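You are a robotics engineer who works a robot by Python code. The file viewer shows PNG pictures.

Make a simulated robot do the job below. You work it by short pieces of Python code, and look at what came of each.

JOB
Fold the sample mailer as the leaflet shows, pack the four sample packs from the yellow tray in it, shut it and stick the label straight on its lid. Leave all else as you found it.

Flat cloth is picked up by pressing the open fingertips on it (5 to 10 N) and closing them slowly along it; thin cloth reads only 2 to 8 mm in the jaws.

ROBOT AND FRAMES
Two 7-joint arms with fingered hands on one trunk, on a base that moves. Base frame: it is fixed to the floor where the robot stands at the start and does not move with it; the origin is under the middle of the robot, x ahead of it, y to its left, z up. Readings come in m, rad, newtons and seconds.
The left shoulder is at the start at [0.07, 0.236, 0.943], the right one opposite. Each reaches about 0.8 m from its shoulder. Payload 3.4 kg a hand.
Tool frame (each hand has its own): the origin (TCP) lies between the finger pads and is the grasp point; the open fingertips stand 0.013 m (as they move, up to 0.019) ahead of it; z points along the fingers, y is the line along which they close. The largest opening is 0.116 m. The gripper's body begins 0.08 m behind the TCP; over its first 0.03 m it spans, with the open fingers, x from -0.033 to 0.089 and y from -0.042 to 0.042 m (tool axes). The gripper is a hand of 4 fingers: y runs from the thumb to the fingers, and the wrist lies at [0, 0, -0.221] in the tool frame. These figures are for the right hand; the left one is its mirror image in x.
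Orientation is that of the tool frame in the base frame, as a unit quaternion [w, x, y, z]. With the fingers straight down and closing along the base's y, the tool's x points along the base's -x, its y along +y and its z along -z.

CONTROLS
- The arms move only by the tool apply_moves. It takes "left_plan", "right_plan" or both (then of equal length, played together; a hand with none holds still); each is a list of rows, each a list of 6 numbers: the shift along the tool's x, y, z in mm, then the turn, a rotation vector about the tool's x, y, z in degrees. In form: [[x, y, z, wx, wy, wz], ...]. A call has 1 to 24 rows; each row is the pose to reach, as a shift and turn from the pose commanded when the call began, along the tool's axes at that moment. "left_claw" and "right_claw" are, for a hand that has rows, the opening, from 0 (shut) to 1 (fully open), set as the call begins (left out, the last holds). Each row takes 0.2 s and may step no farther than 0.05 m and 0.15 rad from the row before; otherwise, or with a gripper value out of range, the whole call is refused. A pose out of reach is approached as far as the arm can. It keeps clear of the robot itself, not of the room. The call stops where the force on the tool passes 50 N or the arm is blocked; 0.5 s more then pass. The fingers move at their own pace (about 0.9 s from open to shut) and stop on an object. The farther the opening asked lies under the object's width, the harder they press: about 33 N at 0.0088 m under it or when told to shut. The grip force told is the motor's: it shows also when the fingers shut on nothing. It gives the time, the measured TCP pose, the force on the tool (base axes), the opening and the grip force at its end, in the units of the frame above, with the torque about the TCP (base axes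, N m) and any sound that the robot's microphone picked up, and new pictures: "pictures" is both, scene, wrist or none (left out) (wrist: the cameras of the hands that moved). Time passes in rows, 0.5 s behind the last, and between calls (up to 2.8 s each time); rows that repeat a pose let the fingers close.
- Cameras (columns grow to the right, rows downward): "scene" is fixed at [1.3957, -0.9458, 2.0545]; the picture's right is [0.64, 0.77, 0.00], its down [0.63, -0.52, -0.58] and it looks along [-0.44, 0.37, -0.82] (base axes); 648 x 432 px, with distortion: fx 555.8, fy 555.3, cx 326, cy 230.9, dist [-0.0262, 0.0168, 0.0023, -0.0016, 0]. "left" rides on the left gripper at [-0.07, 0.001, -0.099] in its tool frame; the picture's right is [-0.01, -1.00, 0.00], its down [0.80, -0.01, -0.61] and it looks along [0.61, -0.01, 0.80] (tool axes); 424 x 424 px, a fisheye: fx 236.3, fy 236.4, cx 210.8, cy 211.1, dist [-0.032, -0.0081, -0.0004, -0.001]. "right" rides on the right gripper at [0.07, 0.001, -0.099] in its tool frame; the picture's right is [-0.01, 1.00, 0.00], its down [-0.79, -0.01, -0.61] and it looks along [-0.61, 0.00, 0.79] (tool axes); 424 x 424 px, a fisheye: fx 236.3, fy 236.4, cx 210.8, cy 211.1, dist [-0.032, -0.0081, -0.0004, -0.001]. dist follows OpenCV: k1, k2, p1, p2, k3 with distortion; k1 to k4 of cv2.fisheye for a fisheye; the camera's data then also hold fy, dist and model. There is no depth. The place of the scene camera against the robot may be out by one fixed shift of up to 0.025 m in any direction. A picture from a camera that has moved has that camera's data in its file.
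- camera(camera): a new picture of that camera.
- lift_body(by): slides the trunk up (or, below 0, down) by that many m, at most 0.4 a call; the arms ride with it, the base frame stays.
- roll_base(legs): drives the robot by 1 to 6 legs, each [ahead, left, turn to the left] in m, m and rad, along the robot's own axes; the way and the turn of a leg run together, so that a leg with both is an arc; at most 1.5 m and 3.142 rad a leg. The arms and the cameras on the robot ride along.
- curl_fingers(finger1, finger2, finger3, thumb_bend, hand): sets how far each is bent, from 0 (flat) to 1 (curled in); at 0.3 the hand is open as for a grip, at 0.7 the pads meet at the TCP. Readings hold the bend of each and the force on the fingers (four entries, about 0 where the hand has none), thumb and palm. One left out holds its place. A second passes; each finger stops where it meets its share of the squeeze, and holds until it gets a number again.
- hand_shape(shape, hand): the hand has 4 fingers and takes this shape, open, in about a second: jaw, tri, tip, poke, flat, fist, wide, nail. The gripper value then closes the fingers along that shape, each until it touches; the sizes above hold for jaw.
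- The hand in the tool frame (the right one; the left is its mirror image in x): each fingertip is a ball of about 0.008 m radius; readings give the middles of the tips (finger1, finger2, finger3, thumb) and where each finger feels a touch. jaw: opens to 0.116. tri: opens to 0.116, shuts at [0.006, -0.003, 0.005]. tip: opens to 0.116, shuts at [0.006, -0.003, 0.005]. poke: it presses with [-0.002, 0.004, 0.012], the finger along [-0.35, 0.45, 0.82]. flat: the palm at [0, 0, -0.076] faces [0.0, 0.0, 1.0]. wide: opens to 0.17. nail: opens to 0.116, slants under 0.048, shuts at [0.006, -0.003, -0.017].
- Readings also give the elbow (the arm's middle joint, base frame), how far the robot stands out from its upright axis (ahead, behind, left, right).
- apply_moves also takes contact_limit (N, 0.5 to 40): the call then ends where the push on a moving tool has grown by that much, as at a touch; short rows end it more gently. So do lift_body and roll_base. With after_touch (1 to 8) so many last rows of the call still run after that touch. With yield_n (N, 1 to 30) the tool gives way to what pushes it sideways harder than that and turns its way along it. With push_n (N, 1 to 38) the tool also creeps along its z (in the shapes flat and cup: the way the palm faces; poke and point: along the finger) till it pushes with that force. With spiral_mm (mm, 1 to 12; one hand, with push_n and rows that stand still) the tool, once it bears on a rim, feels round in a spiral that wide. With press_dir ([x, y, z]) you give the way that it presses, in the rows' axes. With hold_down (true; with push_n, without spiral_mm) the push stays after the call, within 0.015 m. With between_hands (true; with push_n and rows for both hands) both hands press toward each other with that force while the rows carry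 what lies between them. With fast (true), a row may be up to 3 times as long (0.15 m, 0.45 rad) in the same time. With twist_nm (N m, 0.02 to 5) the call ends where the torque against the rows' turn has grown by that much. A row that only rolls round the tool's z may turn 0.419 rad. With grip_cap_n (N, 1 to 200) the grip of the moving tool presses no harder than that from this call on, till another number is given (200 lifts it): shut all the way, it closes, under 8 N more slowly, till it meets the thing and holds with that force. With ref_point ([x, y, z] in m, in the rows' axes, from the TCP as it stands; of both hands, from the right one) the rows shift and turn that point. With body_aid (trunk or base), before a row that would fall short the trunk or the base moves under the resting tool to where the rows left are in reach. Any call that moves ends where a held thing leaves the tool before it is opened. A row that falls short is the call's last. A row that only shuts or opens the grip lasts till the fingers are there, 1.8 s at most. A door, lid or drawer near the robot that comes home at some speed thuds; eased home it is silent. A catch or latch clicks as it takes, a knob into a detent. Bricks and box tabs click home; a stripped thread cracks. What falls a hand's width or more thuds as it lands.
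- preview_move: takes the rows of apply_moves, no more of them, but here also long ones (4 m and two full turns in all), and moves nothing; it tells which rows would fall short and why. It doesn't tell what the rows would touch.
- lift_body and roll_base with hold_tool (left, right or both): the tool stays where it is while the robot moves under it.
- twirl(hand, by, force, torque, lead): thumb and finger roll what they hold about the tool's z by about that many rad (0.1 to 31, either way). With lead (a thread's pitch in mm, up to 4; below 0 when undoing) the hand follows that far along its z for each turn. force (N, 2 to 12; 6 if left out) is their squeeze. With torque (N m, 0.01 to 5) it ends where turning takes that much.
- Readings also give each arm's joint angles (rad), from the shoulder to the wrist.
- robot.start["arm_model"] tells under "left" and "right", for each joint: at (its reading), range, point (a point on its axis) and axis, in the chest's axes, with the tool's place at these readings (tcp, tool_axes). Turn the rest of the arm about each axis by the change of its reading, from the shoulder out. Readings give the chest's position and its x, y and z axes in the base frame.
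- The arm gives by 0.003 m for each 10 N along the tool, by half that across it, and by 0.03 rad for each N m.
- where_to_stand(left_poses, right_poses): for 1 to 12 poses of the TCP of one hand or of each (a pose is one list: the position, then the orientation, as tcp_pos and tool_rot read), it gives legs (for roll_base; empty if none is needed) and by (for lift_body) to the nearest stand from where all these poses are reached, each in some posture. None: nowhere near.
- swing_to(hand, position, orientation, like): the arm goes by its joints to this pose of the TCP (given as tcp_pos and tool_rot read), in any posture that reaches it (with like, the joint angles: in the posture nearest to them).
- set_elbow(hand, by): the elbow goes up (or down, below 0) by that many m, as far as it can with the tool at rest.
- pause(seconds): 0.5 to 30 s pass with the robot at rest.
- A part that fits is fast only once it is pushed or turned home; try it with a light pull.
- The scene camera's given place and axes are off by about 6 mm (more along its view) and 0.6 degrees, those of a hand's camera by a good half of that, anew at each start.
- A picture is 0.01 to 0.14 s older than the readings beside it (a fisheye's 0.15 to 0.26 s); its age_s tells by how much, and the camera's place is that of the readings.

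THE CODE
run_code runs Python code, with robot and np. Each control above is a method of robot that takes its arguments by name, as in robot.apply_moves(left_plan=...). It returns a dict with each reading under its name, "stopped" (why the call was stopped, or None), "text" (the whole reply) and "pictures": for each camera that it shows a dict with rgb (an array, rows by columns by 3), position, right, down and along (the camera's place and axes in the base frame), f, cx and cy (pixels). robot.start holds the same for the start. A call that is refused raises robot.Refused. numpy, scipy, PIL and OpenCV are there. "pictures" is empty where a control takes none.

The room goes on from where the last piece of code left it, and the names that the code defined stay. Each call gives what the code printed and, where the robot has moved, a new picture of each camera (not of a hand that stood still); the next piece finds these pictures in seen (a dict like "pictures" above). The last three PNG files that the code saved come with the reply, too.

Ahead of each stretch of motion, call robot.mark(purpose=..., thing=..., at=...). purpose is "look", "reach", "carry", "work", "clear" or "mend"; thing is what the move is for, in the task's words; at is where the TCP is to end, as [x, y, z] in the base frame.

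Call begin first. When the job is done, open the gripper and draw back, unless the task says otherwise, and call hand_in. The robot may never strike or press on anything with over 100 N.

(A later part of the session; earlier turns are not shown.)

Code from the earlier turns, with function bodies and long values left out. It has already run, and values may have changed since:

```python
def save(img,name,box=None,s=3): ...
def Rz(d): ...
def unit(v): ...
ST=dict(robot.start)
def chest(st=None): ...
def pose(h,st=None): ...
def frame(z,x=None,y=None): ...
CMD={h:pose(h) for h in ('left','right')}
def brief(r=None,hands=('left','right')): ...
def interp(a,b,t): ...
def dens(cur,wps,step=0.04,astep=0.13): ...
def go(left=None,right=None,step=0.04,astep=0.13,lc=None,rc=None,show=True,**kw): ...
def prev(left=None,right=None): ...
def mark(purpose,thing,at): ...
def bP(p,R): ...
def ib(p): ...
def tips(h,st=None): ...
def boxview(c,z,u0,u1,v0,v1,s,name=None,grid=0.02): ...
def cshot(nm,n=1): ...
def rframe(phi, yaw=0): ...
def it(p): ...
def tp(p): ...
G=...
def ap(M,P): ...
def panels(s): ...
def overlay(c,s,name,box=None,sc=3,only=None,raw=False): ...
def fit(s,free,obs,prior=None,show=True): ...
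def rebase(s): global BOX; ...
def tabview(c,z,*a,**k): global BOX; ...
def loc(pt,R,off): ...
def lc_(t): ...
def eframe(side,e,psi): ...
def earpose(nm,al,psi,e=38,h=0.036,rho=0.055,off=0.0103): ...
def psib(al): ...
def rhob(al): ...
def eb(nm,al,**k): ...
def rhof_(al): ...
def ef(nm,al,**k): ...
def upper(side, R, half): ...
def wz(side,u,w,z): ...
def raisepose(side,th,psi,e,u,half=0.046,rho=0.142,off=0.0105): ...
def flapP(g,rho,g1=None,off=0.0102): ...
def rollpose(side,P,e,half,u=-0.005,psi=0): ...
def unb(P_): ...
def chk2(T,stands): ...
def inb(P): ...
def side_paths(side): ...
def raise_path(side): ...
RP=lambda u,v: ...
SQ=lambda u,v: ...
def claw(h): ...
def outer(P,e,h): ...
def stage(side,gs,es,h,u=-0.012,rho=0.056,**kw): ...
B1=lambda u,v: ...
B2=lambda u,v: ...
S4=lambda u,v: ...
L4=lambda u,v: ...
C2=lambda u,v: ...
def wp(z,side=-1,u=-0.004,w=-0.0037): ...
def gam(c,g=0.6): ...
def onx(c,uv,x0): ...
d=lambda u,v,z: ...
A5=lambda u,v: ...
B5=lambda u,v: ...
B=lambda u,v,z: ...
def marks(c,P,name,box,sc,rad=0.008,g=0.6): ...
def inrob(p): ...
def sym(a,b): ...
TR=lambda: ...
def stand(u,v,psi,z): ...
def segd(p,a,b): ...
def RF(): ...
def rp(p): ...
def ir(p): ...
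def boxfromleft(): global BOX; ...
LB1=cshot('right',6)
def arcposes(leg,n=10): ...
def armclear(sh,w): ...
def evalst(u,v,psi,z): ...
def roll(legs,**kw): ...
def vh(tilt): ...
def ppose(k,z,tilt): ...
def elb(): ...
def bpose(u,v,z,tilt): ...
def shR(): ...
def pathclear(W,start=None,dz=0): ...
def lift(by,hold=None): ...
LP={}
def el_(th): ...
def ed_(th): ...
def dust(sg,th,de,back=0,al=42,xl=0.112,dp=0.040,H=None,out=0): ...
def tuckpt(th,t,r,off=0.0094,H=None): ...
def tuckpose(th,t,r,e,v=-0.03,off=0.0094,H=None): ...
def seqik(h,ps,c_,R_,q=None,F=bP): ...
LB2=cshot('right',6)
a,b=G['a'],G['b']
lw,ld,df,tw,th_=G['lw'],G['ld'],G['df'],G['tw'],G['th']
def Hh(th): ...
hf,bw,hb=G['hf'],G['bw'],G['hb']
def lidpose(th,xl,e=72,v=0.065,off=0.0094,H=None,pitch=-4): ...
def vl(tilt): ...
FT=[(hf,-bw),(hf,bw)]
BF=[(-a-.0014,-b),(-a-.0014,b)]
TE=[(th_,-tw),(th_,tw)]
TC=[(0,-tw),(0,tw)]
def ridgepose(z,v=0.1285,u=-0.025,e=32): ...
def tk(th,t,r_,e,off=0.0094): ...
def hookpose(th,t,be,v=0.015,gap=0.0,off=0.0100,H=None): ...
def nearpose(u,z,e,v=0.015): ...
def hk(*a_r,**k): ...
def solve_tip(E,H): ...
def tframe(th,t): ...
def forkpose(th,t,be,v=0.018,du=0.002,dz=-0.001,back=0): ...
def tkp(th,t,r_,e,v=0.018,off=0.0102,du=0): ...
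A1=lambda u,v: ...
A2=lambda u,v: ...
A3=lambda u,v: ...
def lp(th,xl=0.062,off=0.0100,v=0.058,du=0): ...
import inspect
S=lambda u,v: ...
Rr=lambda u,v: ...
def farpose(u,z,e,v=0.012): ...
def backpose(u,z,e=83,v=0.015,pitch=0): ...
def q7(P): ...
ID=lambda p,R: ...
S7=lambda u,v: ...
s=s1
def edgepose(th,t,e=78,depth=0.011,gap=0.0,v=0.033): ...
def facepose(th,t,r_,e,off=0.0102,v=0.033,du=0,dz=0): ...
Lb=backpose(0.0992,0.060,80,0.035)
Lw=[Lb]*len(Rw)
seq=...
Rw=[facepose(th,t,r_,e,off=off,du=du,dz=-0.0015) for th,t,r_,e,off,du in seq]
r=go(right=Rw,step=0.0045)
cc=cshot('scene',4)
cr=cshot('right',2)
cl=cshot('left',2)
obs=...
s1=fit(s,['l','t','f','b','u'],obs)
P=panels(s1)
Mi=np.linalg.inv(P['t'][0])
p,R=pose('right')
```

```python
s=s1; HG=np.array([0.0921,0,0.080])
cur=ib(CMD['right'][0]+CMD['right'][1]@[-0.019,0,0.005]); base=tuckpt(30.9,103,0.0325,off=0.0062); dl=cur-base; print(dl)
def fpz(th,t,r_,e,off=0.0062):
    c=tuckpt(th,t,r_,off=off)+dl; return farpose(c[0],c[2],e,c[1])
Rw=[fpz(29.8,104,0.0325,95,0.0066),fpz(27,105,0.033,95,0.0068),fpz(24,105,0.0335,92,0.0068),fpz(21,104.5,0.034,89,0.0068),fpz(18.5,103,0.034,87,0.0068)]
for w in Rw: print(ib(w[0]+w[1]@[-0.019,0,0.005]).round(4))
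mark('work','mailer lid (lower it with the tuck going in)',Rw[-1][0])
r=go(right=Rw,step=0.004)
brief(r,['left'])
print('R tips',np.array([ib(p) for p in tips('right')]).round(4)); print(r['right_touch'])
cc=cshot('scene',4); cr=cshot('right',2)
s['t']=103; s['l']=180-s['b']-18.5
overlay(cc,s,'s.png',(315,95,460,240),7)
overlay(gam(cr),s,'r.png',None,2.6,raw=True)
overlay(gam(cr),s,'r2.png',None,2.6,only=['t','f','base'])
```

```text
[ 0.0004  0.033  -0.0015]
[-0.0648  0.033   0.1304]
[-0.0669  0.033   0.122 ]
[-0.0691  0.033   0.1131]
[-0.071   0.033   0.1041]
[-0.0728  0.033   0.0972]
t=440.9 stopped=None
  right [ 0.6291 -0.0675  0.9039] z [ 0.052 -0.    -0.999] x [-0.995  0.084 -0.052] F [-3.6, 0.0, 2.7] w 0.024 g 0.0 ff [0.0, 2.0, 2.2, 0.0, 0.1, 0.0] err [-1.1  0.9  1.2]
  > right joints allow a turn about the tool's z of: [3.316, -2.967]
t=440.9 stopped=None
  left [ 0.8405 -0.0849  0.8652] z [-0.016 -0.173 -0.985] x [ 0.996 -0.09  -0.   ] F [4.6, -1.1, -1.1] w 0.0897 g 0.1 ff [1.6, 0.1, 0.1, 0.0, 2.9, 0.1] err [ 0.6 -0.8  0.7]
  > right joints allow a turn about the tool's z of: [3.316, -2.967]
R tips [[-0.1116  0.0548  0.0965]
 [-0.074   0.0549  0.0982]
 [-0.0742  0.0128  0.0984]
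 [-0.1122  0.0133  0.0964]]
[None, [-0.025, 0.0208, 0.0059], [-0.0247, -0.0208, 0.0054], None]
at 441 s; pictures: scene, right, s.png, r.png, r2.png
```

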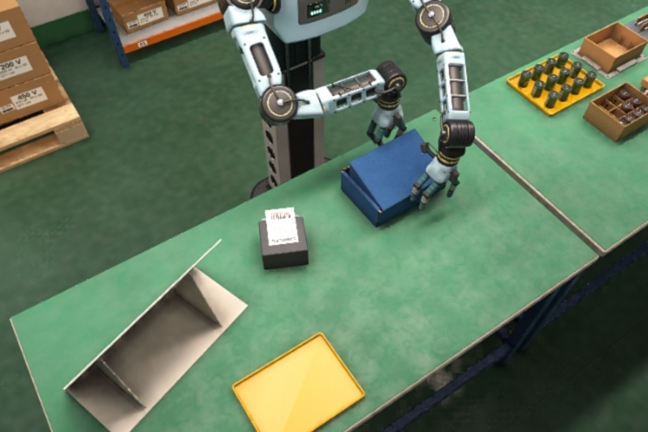

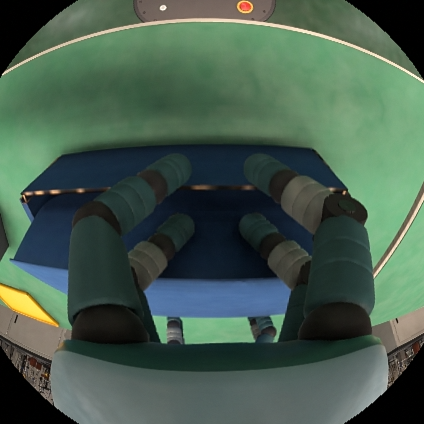

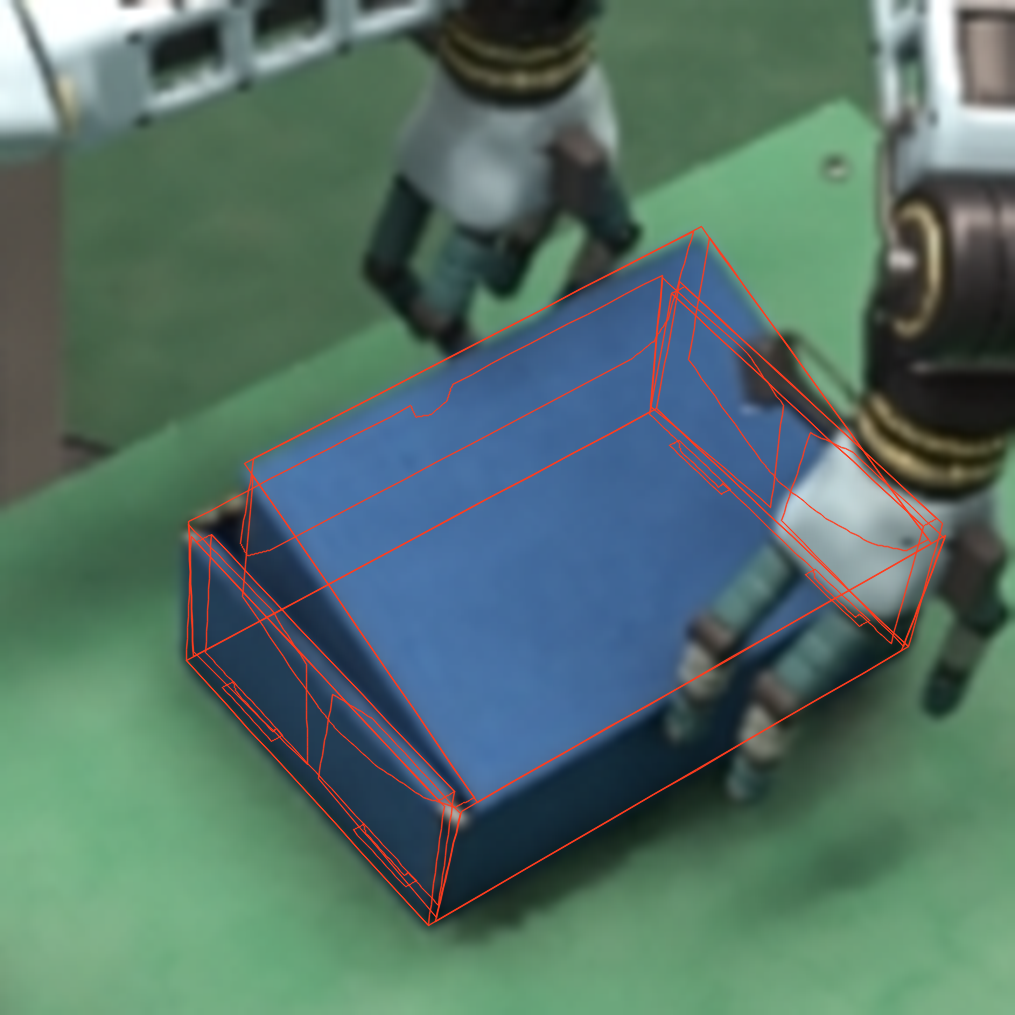

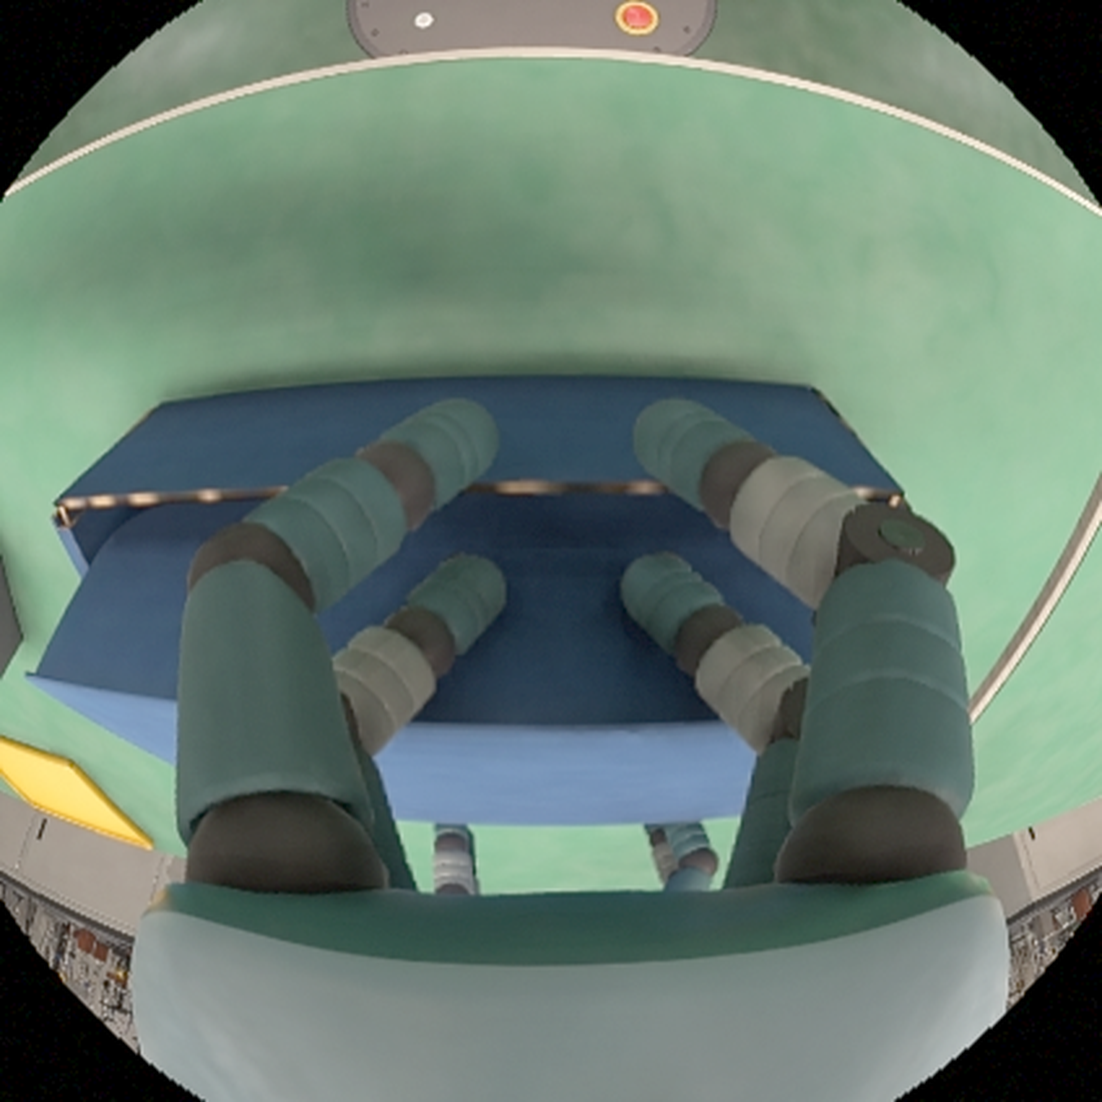

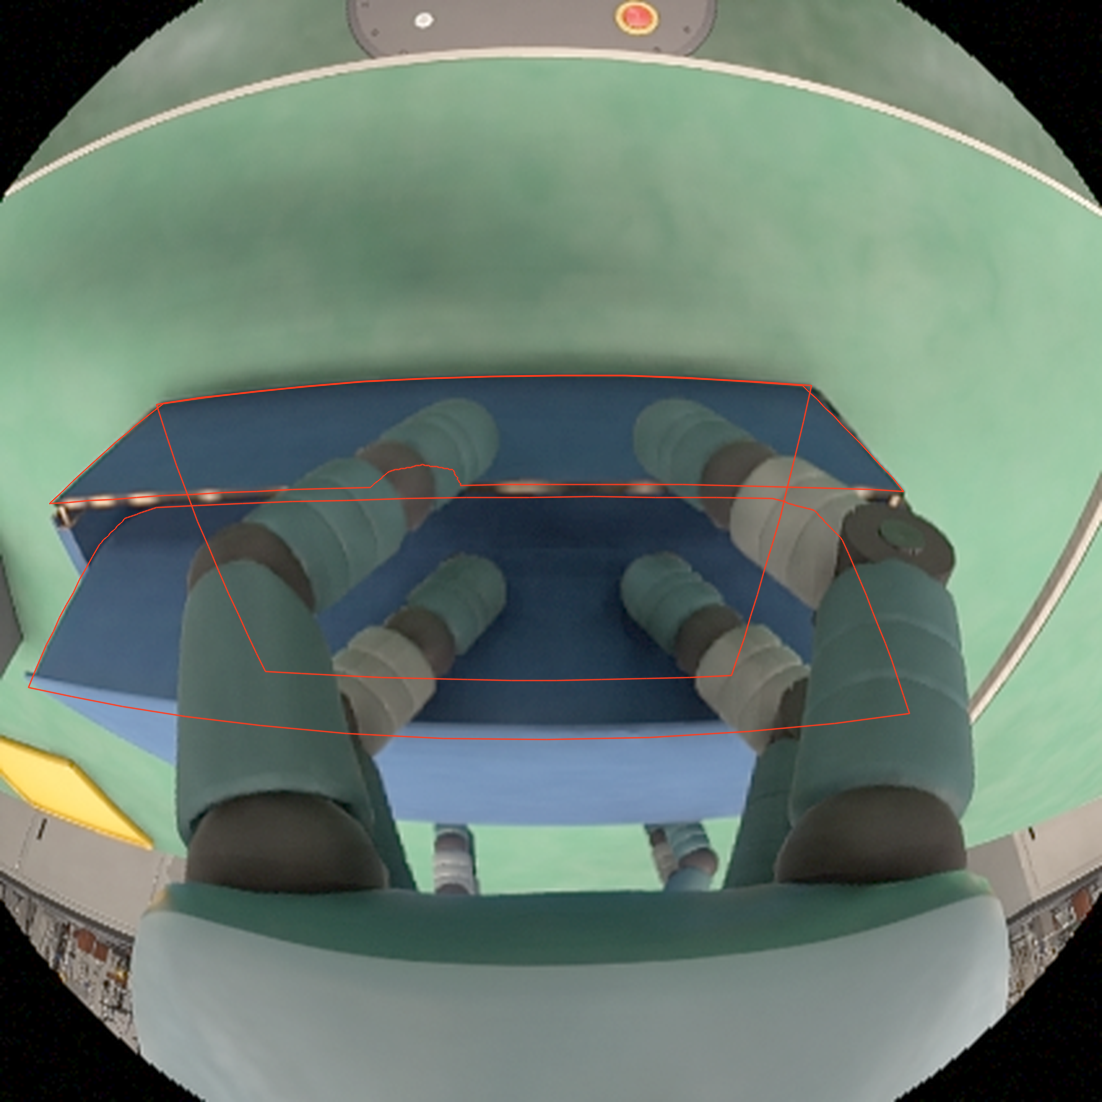

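```python
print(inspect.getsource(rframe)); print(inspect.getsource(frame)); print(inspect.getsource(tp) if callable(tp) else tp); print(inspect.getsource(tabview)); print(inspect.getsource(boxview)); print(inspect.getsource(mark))
print(LP)
save(LB1['rgb'],'a.png',None,2.4); save(LB2['rgb'],'b.png',None,2.4); save(cc['rgb'],'c.png',(235,190,335,290),10)
import os; print(sorted(f for f in os.listdir('.') if f.endswith('.png')))
```

```text
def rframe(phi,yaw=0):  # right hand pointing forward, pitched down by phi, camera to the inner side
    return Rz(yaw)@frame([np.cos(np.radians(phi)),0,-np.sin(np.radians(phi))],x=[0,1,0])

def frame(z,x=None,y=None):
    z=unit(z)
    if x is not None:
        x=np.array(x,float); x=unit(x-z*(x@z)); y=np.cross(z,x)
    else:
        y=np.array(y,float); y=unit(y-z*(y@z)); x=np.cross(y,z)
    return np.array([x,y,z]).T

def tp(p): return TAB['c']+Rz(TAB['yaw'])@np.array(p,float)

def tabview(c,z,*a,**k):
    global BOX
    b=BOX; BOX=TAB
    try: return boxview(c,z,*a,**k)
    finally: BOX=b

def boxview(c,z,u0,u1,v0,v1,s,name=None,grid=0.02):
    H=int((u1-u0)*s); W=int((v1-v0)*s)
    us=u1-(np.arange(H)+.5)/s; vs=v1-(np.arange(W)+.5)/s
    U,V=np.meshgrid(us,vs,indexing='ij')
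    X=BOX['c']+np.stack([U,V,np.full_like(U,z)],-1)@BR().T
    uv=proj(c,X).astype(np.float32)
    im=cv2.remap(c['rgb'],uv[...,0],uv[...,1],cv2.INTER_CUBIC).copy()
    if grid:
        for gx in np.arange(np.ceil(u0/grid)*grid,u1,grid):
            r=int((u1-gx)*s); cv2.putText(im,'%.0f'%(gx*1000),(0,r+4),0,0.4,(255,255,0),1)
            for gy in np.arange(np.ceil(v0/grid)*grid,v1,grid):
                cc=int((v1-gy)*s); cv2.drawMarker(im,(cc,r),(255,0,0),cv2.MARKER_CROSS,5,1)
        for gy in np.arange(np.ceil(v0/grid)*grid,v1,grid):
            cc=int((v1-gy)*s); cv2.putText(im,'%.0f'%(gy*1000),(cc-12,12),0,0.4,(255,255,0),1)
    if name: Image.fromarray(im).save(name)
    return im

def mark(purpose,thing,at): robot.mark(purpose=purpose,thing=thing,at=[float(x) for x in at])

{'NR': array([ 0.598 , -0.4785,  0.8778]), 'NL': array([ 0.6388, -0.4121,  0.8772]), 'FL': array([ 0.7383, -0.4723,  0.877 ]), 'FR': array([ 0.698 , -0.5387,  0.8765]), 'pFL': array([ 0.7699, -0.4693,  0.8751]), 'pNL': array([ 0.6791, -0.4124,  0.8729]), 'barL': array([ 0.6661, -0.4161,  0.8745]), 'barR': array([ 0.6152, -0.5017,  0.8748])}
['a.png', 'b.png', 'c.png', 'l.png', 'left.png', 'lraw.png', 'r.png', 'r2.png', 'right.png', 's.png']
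at 441 s; pictures: a.png, b.png, c.png
```

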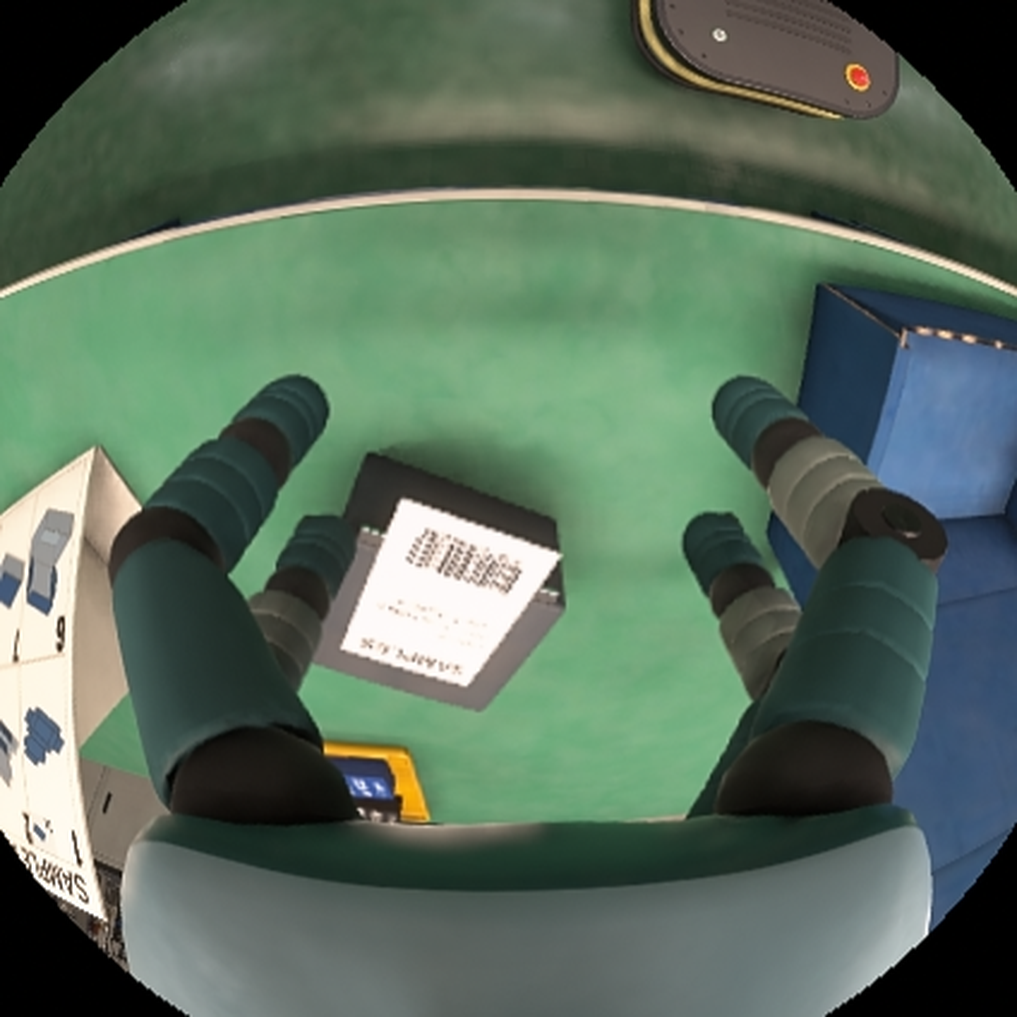

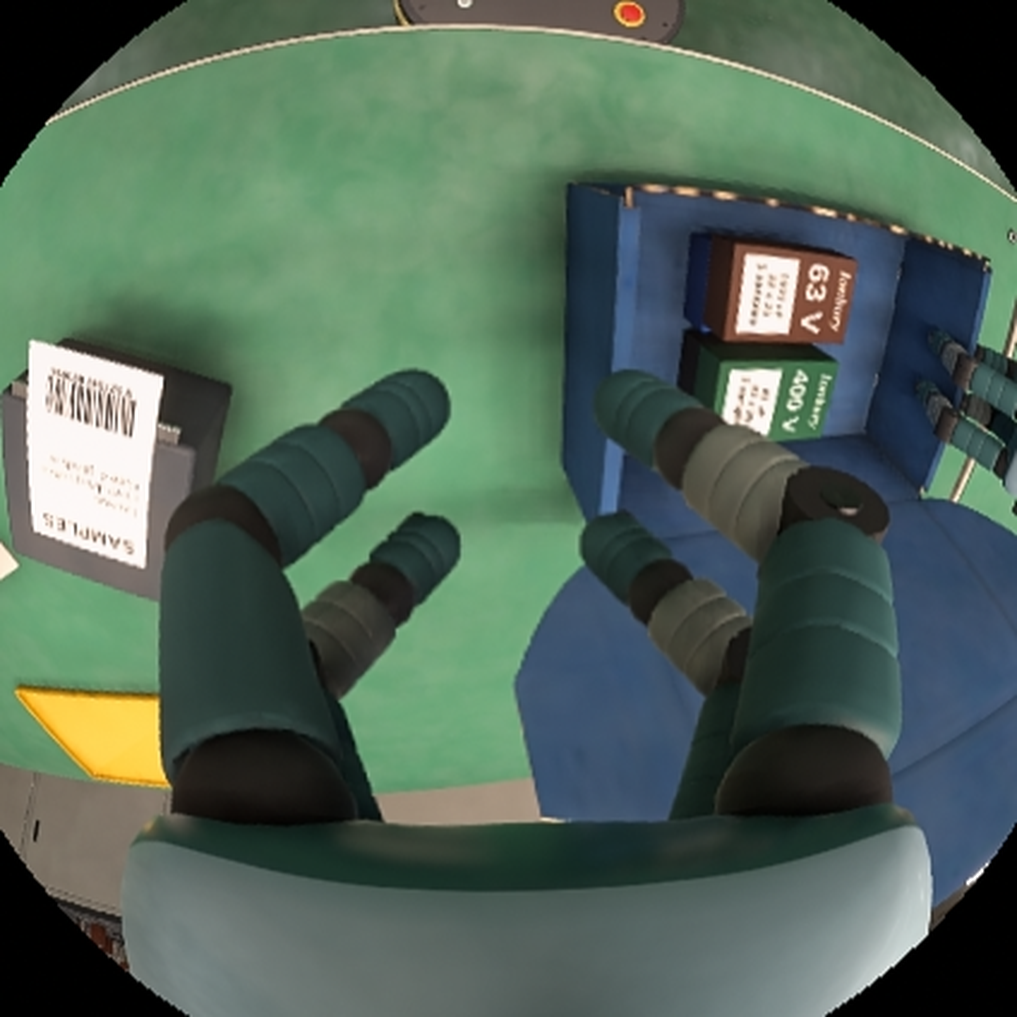

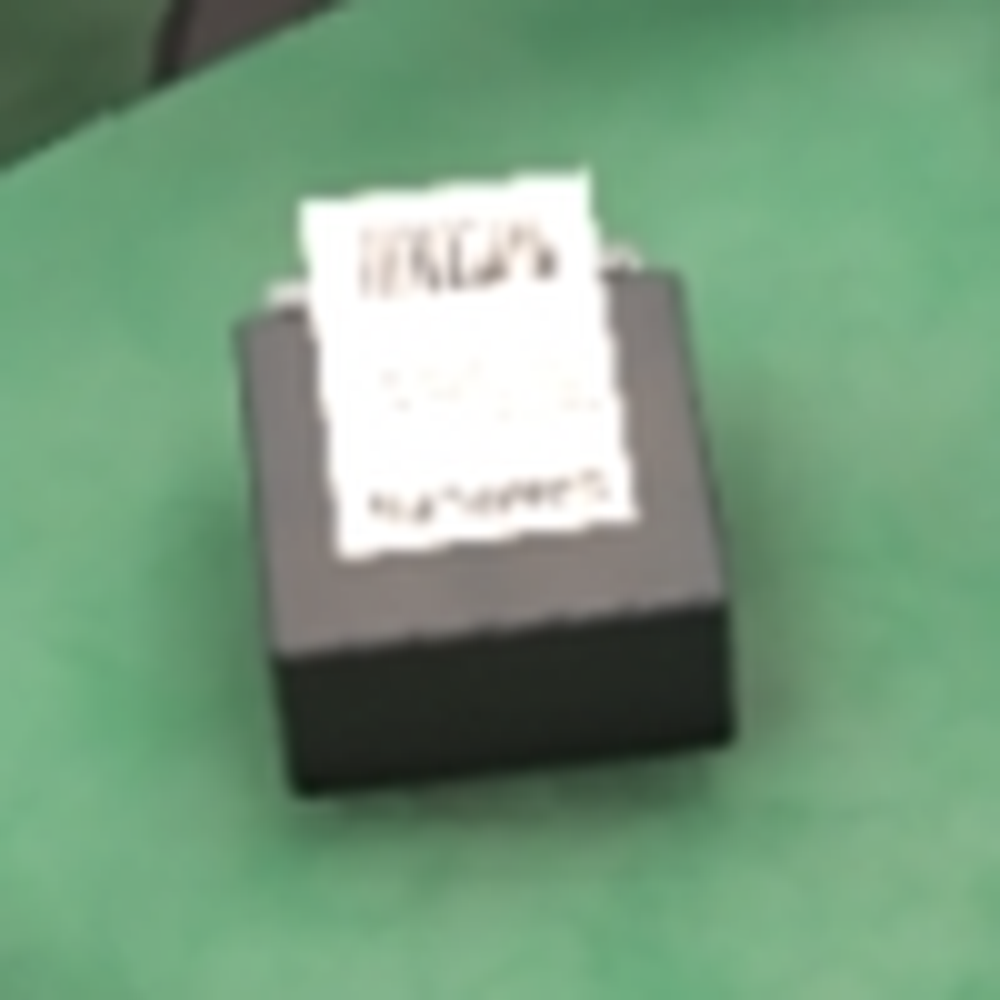

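```python
s=rebase(s); HG=ib(ap(panels(s)['l'][0],[0,0,0])); HG[1]=0; print(HG)
LC=(LP['NR']+LP['NL'])/2; LA=unit(((LP['FR']+LP['FL'])/2-LC)*[1,1,0]); Lyaw=np.degrees(np.arctan2(LA[1],LA[0])); print(LC,LA,Lyaw)
def labpose(d,dz=0,pitch=10,side=0):   # pads' contact d inside the near edge
    R=rframe(pitch,Lyaw); return loc(LC+LA*d+[0,0,dz]+side*np.array([-LA[1],LA[0],0]),R,[0,0,0.005])
pre=labpose(-0.032,0.002)
w3=farpose(-0.118,0.137,80,0.02)
sl=lambda k: interp(w3,pre,k)[1]
Rw=[farpose(-0.086,0.098,87,0.033),farpose(-0.098,0.105,86,0.032),w3,(tp([-0.150,-0.11,0.165]),sl(0.27)),(tp([-0.150,-0.22,0.155]),sl(0.6)),(tp([-0.135,-0.315,0.115]),sl(0.9)),pre]
def topL(u,z,v=0.0,e=90,pitch=0): return backpose(u,z,e,v,pitch)   # robot-side ball pair
Lw=[CMD['left'],backpose(0.103,0.066,80,0.035),backpose(0.106,0.095,81,0.034),backpose(0.085,0.128,83,0.030),backpose(0.035,0.150,86,0.018),backpose(-0.02,0.156,89,0.005),topL(-0.046,0.146)]
Lw[0]=backpose(0.0985,0.060,80,0.035)
c0,R0=chest()
print(seqik('right',list(enumerate(Rw+[labpose(0.012)])),c0,R0,F=ID))
def plc(u,z,pitch,v=-0.019): return bP(*loc([u,v,z],rframe(pitch,0),[0,0,0.005]))
print(seqik('right',list(enumerate(Rw+[labpose(0.012),labpose(-0.02,0.08),plc(-0.04,0.16,20),plc(-0.036,0.12,25),plc(-0.036,0.10,45)])),c0,R0,F=ID))
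print(seqik('left',list(enumerate(Lw+[topL(-0.052,0.085)])),c0,R0,F=ID))
prev(left=Lw,right=Rw)
```

```text
[0.0893 0.     0.08  ]
[ 0.6184 -0.4453  0.8775] [ 0.8563 -0.5166 -0.    ] -31.101306016277753
0:0.59(j6) 1:0.59(j6) 2:0.50(j4) 3:X7 4:X13 5:0.35(j4) 6:0.62(j4) 7:0.68(j4)
0:0.59(j6) 1:0.59(j6) 2:0.50(j4) 3:X7 4:X13 5:0.35(j4) 6:0.62(j4) 7:0.68(j4) 8:0.31(j4) 9:0.50(j4) 10:0.59(j4) 11:0.55(j4)
0:0.30(j2) 1:0.28(j4) 2:0.35(j2) 3:0.51(j2) 4:0.43(j7) 5:0.28(j7) 6:0.24(j7) 7:0.30(j7)
right hand would fall short: row 4, 5, 6, 7 (row 4: joint 4 at its end (1 is at the shoulder); short by 0.005 m and 0.017 rad; another posture of the arm reaches the last pose; with body_aid the robot looks for a place from which the rows are in reach)
left fingertips at the last pose, as now bent (base frame): [[0.672, -0.159, 0.947], [0.71, -0.162, 0.946], [0.719, -0.056, 0.946], [0.681, -0.053, 0.947]]
right fingertips at the last pose, as now bent (base frame): [[0.604, -0.414, 0.901], [0.584, -0.447, 0.901], [0.578, -0.443, 0.859], [0.598, -0.41, 0.859]]
at 441 s; pictures: scene
```

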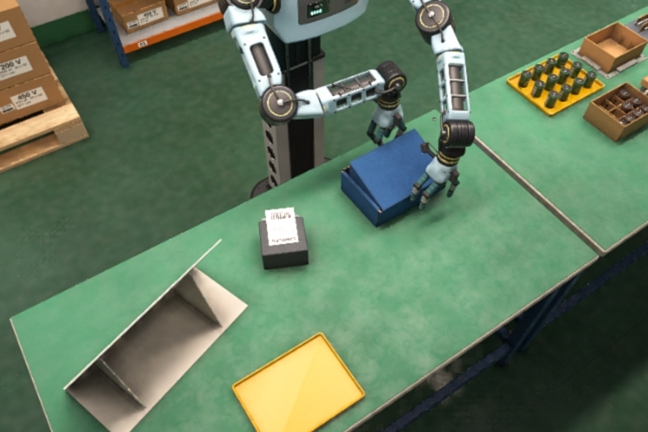

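```python
HP=[([sx*0.019,sy*0.021,0.005],0.01) for sx in(-1,1) for sy in(-1,1)]+[([sx*0.019,sy*0.05,-0.032],0.012) for sx in(-1,1) for sy in(-1,1)]+[([sx*0.019,sy*0.03,-0.085],0.014) for sx in(-1,1) for sy in(-1,1)]+[([0.072,0,-0.099],0.02),([0,0,-0.221],0.05),([0,0,-0.15],0.042)]
def dbox(p,lo,hi): return np.linalg.norm(np.maximum(0,np.maximum(np.array(lo)-p,p-np.array(hi))))
def clear(P,h='right',top=0.135):
    p,R=P; o=[9,9,9]
    for q,rad in HP:
        q=np.array(q)*([1,1,1] if h=='right' else [-1,1,1]); w=p+R@q
        o[0]=min(o[0],min(dbox(ib(w),[-0.092,-0.131,0],[0.095,0.131,0.081]),dbox(ib(w),[-0.07,-0.12,0],[0.095,0.12,top]))-rad); o[1]=min(o[1],dbox(it(w),[-0.2,-2,-0.04],[1,2,0])-rad)
        l=Rz(-Lyaw)@(w-LC); o[2]=min(o[2],dbox(l,[0.026,-0.056,-0.08],[0.145,0.056,0.0])-rad)
    return np.round(np.array(o)*1000).astype(int)
w3=farpose(-0.120,0.108,78,0.015)
sl=lambda k: interp(w3,pre,k)[1]
Rw=[farpose(-0.087,0.098,87,0.033),farpose(-0.100,0.102,85,0.031),w3,(tp([-0.140,-0.11,0.108]),sl(0.25)),(tp([-0.135,-0.22,0.105]),sl(0.55)),(tp([-0.128,-0.315,0.092]),sl(0.88)),pre]
print(seqik('right',list(enumerate(Rw)),c0,R0,F=ID))
dd=dens(CMD,{'right':Rw},0.03,0.13)['right']
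print([tuple(clear(P)) for P in dd[::2]])
prev(left=Lw,right=Rw)
```

```text
0:0.59(j6) 1:0.59(j6) 2:0.52(j4) 3:0.15(j4) 4:0.14(j4) 5:0.44(j4) 6:0.62(j4)
[(np.int64(7), np.int64(86), np.int64(288)), (np.int64(29), np.int64(90), np.int64(284)), (np.int64(31), np.int64(86), np.int64(252)), (np.int64(34), np.int64(81), np.int64(225)), (np.int64(36), np.int64(77), np.int64(202)), (np.int64(38), np.int64(73), np.int64(175)), (np.int64(40), np.int64(70), np.int64(149)), (np.int64(52), np.int64(63), np.int64(128)), (np.int64(78), np.int64(51), np.int64(112)), (np.int64(109), np.int64(42), np.int64(98)), (np.int64(100), np.int64(33), np.int64(77)), (np.int64(95), np.int64(23), np.int64(49))]
every row is in reach
left fingertips at the last pose, as now bent (base frame): [[0.672, -0.159, 0.947], [0.71, -0.162, 0.946], [0.719, -0.056, 0.946], [0.681, -0.053, 0.947]]
right fingertips at the last pose, as now bent (base frame): [[0.604, -0.414, 0.901], [0.584, -0.447, 0.901], [0.578, -0.443, 0.859], [0.598, -0.41, 0.859]]
at 441 s; pictures: scene
```

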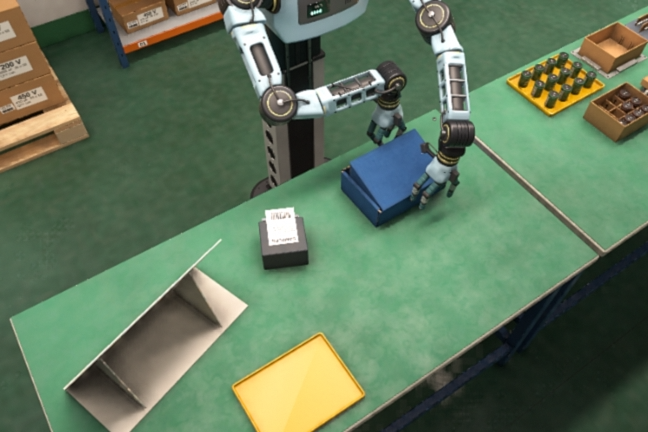

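```python
mark('clear','mailer tuck flap',Rw[1][0])
r=go(right=Rw[:2],step=[0.004,0.008])
brief(r,['left'])
cc=cshot('scene',4); cr=cshot('right',2)
overlay(cc,s,'s.png',(315,95,460,240),7,only=['l','base','f'])
overlay(gam(cr),s,'r.png',None,2.6,raw=True)
```

```text
t=442.5 stopped=None
  right [ 0.6067 -0.0686  0.9061] z [ 0.086 -0.004 -0.996] x [-0.993  0.086 -0.086] F [-0.3, -0.2, -0.3] w 0.0245 g 0.0 ff [0.0, 0.0, 0.0, 0.0, 0.0, 0.0] err [ 1.  -0.4 -0.7]
  > right joints allow a turn about the tool's z of: [3.316, -3.142]
t=442.5 stopped=None
  left [ 0.8403 -0.0852  0.865 ] z [-0.014 -0.173 -0.985] x [ 0.996 -0.088  0.002] F [1.1, -0.6, -0.9] w 0.0922 g 0.0 ff [0.3, 0.0, 0.0, 0.0, 0.3, 0.0] err [ 0.4 -1.1  0.5]
  > right joints allow a turn about the tool's z of: [3.316, -3.142]
at 442 s; pictures: scene, right, s.png, r.png
```

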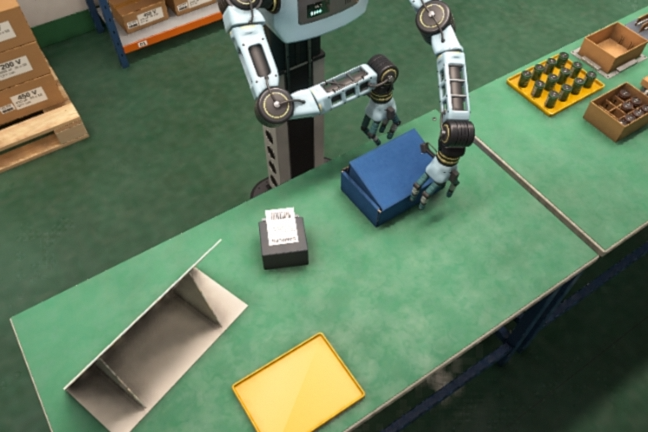

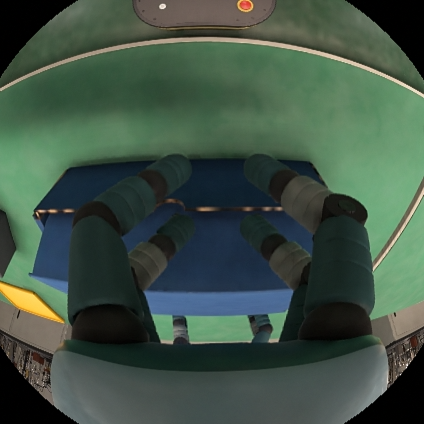

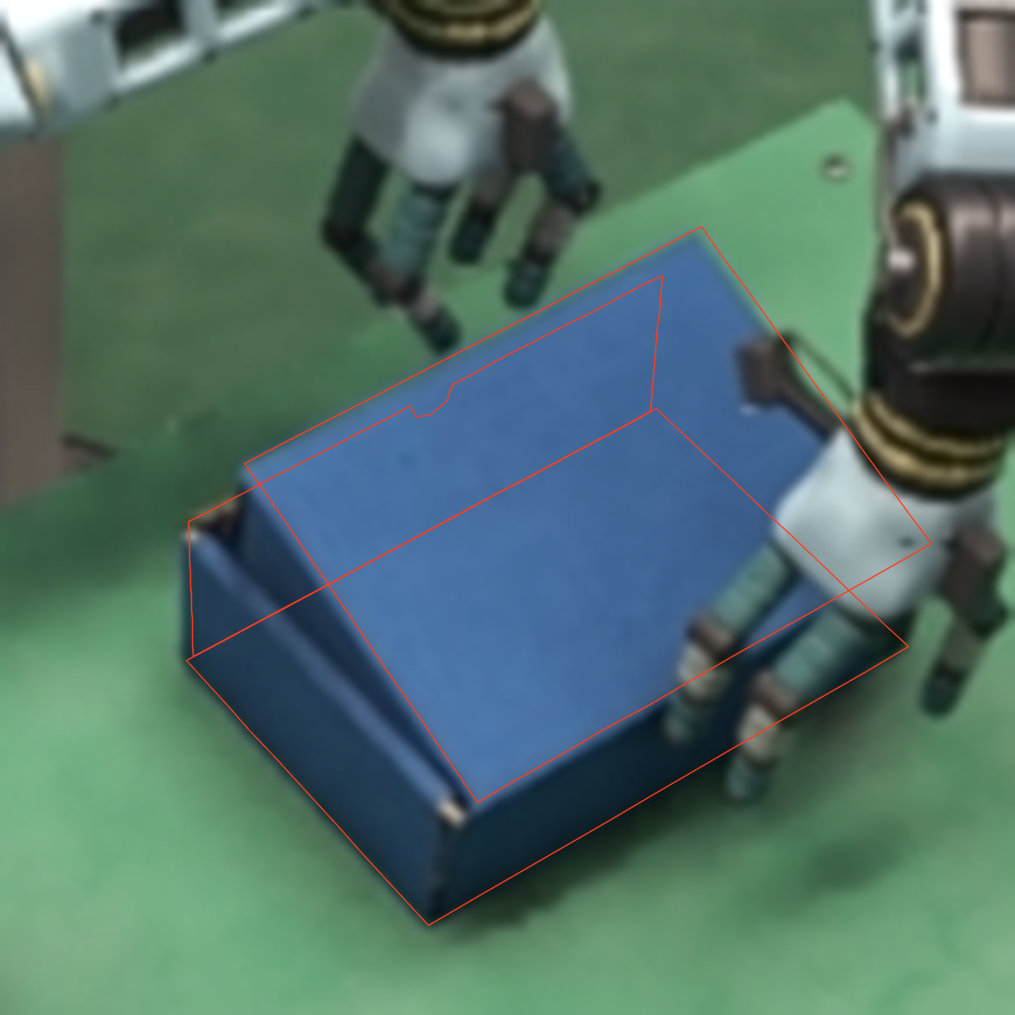

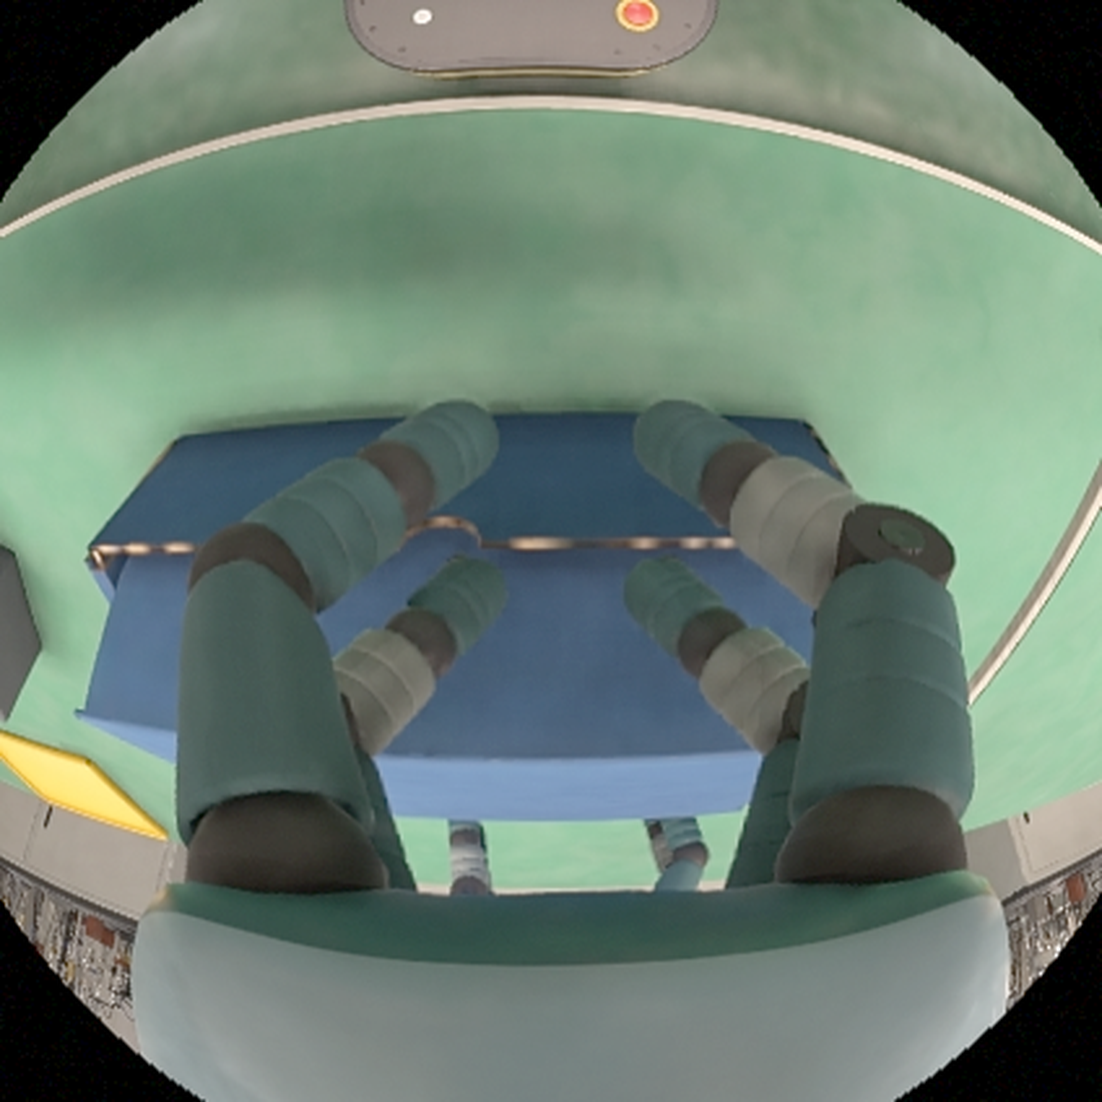

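```python
Lw=[backpose(0.104,0.078,80,0.035),backpose(0.100,0.114,82,0.032),backpose(0.050,0.143,85,0.020),backpose(-0.015,0.154,88,0.006),topL(-0.046,0.143,e=89)]
mark('reach','mailer lid (left hand) and label (right hand)',Lw[-1][0])
r=go(left=Lw,right=Rw[2:],step=0.035)
print('L tips',np.array([ib(p) for p in tips('left')]).round(4))
cc=cshot('scene',4); cr=cshot('right',2); cl=cshot('left',2)
overlay(cl,s,'l.png',None,2.4,only=['l','base','f'])
save(cr['rgb'],'r.png',None,2.6)
```

```text
t=447.9 stopped=None
  left [ 0.695  -0.1068  0.949 ] z [-0.005 -0.016 -1.   ] x [ 0.996 -0.084 -0.003] F [0.2, -0.7, -0.6] w 0.0918 g 0.2 ff [0.0, 0.0, 0.0, 0.0, 0.0, 0.0] err [-0.   0.3  1.5]
  right [ 0.5866 -0.4267  0.8811] z [ 0.841 -0.512 -0.172] x [ 0.52   0.854 -0.001] F [0.6, -0.6, 0.1] w 0.0245 g 0.1 ff [0.1, 0.1, 0.0, 0.0, 0.0, 0.0] err [-0.2 -0.5  0.8]
  > left joints allow a turn about the tool's z of: [5.76, -0.349]
  > right joints allow a turn about the tool's z of: [0.698, -5.585]
L tips [[-0.0459 -0.0531  0.1443]
 [-0.0076 -0.0526  0.1435]
 [-0.0088  0.0536  0.1418]
 [-0.0462  0.0529  0.1414]]
at 448 s; pictures: scene, right, left, l.png, r.png
```

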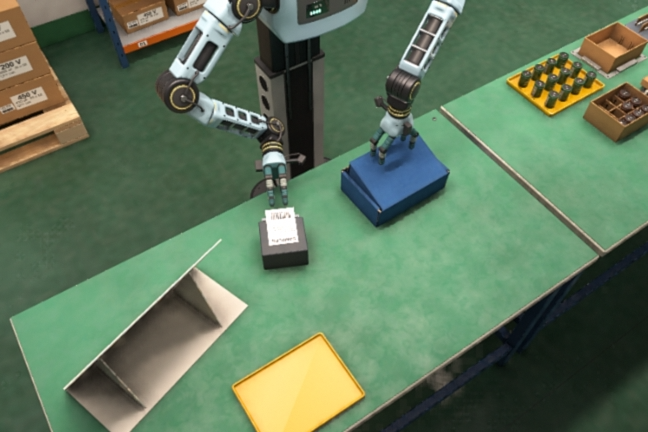

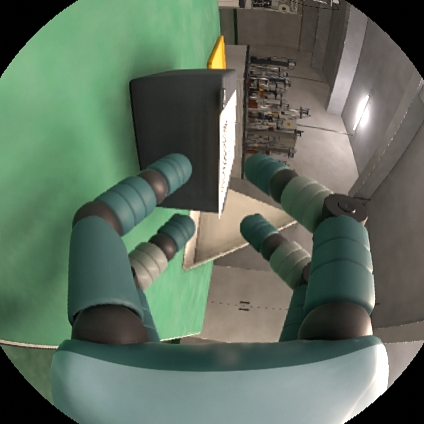

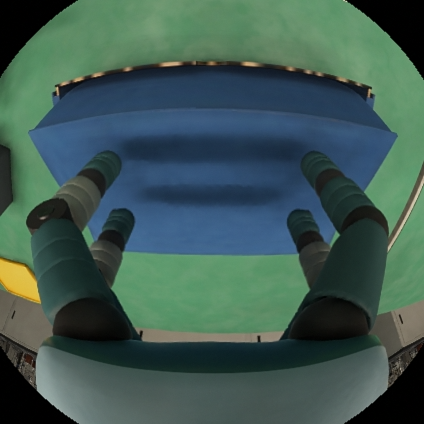

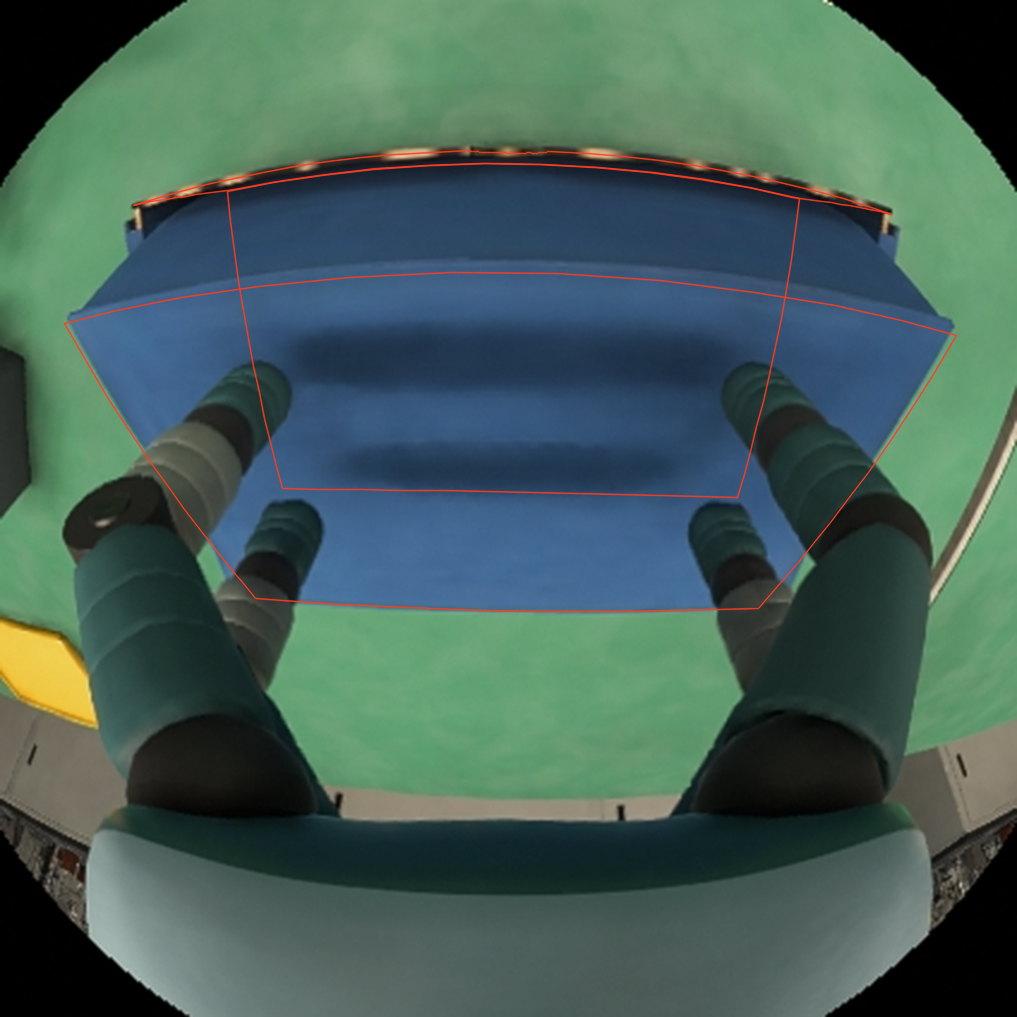

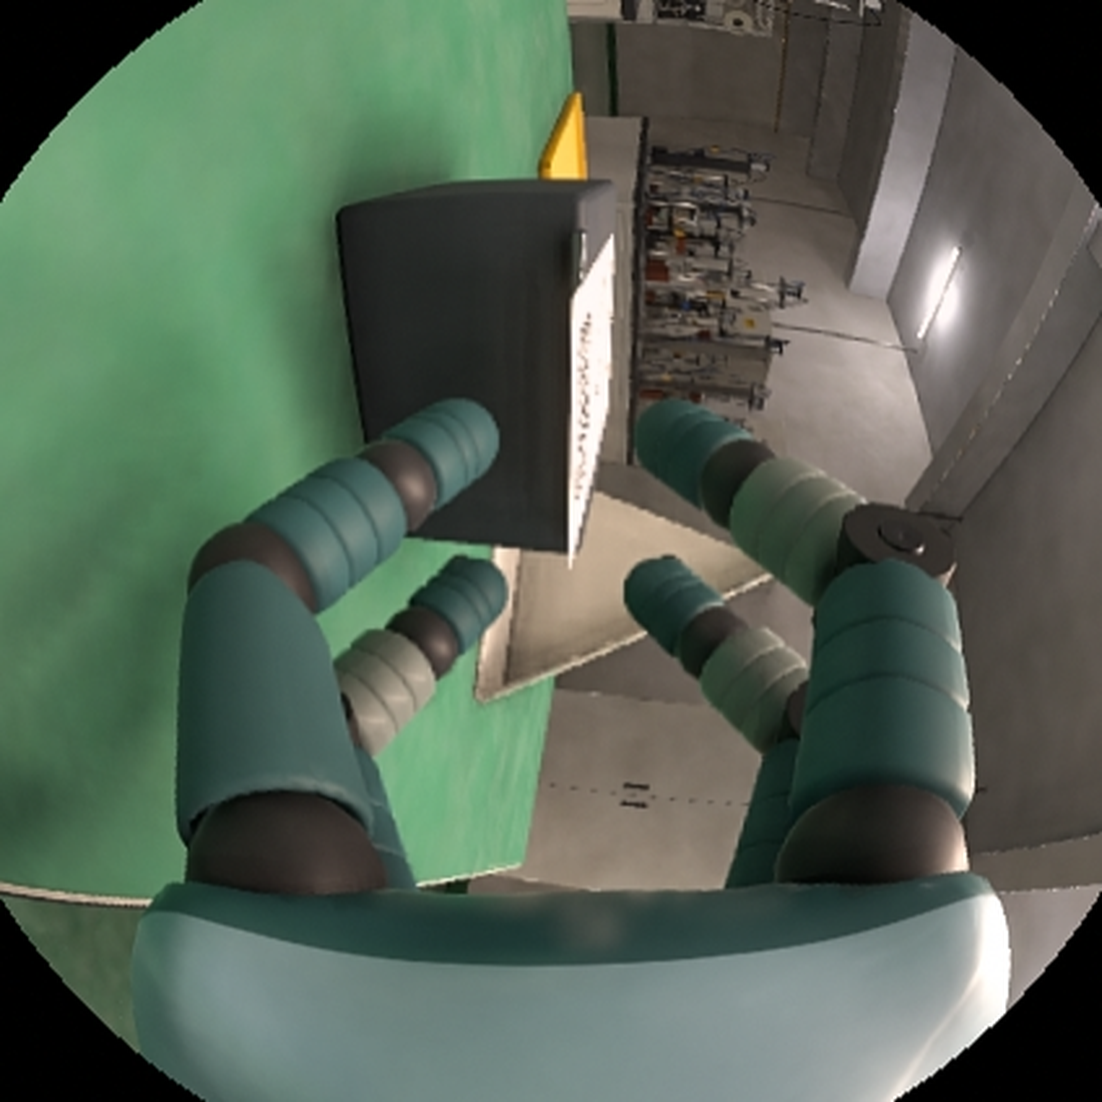

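```python
Lw=[topL(-0.047,0.130,e=89.5),topL(-0.051,0.110,e=90),topL(-0.053,0.092,e=90),topL(-0.053,0.079,e=90)]
mark('work','mailer lid (press it shut)',topL(-0.053,0.086)[0])
r=go(left=Lw,step=[0.005,0.005,0.004,0.002],contact_limit=11)
print('L tips',np.array([ib(p) for p in tips('left')]).round(4))
cc=cshot('scene',4); cl=cshot('left',2)
s['l']=180-s['b']+1.0; s['t']=88
overlay(cc,s,'s.png',(315,95,460,240),7,raw=True)
overlay(gam(cl),s,'l.png',None,2.6,raw=True)
```

```text
t=452.7 stopped=stopped in row 20 (left hand): the force on the tool changed by as much as was asked; the commanded pose now lies on the row's line, as far along as the tool got
  left [ 0.6887 -0.1082  0.8899] z [ 0.004 -0.    -1.   ] x [ 0.996 -0.084  0.004] F [-2.1, -1.0, 5.1] w 0.091 g 0.0 ff [0.0, 1.4, 3.5, 0.0, 0.0, 0.0] err [0. 0. 0.]
  > left joints allow a turn about the tool's z of: [5.76, -0.175]
  > stopped in row 20 (left hand): the force on the tool changed by as much as was asked; the commanded pose now lies on the row's line, as far along as the tool got
L tips [[-0.0524 -0.056   0.0846]
 [-0.0145 -0.0555  0.0835]
 [-0.0149  0.0517  0.0837]
 [-0.0523  0.051   0.083 ]]
at 453 s; pictures: scene, left, s.png, l.png
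```

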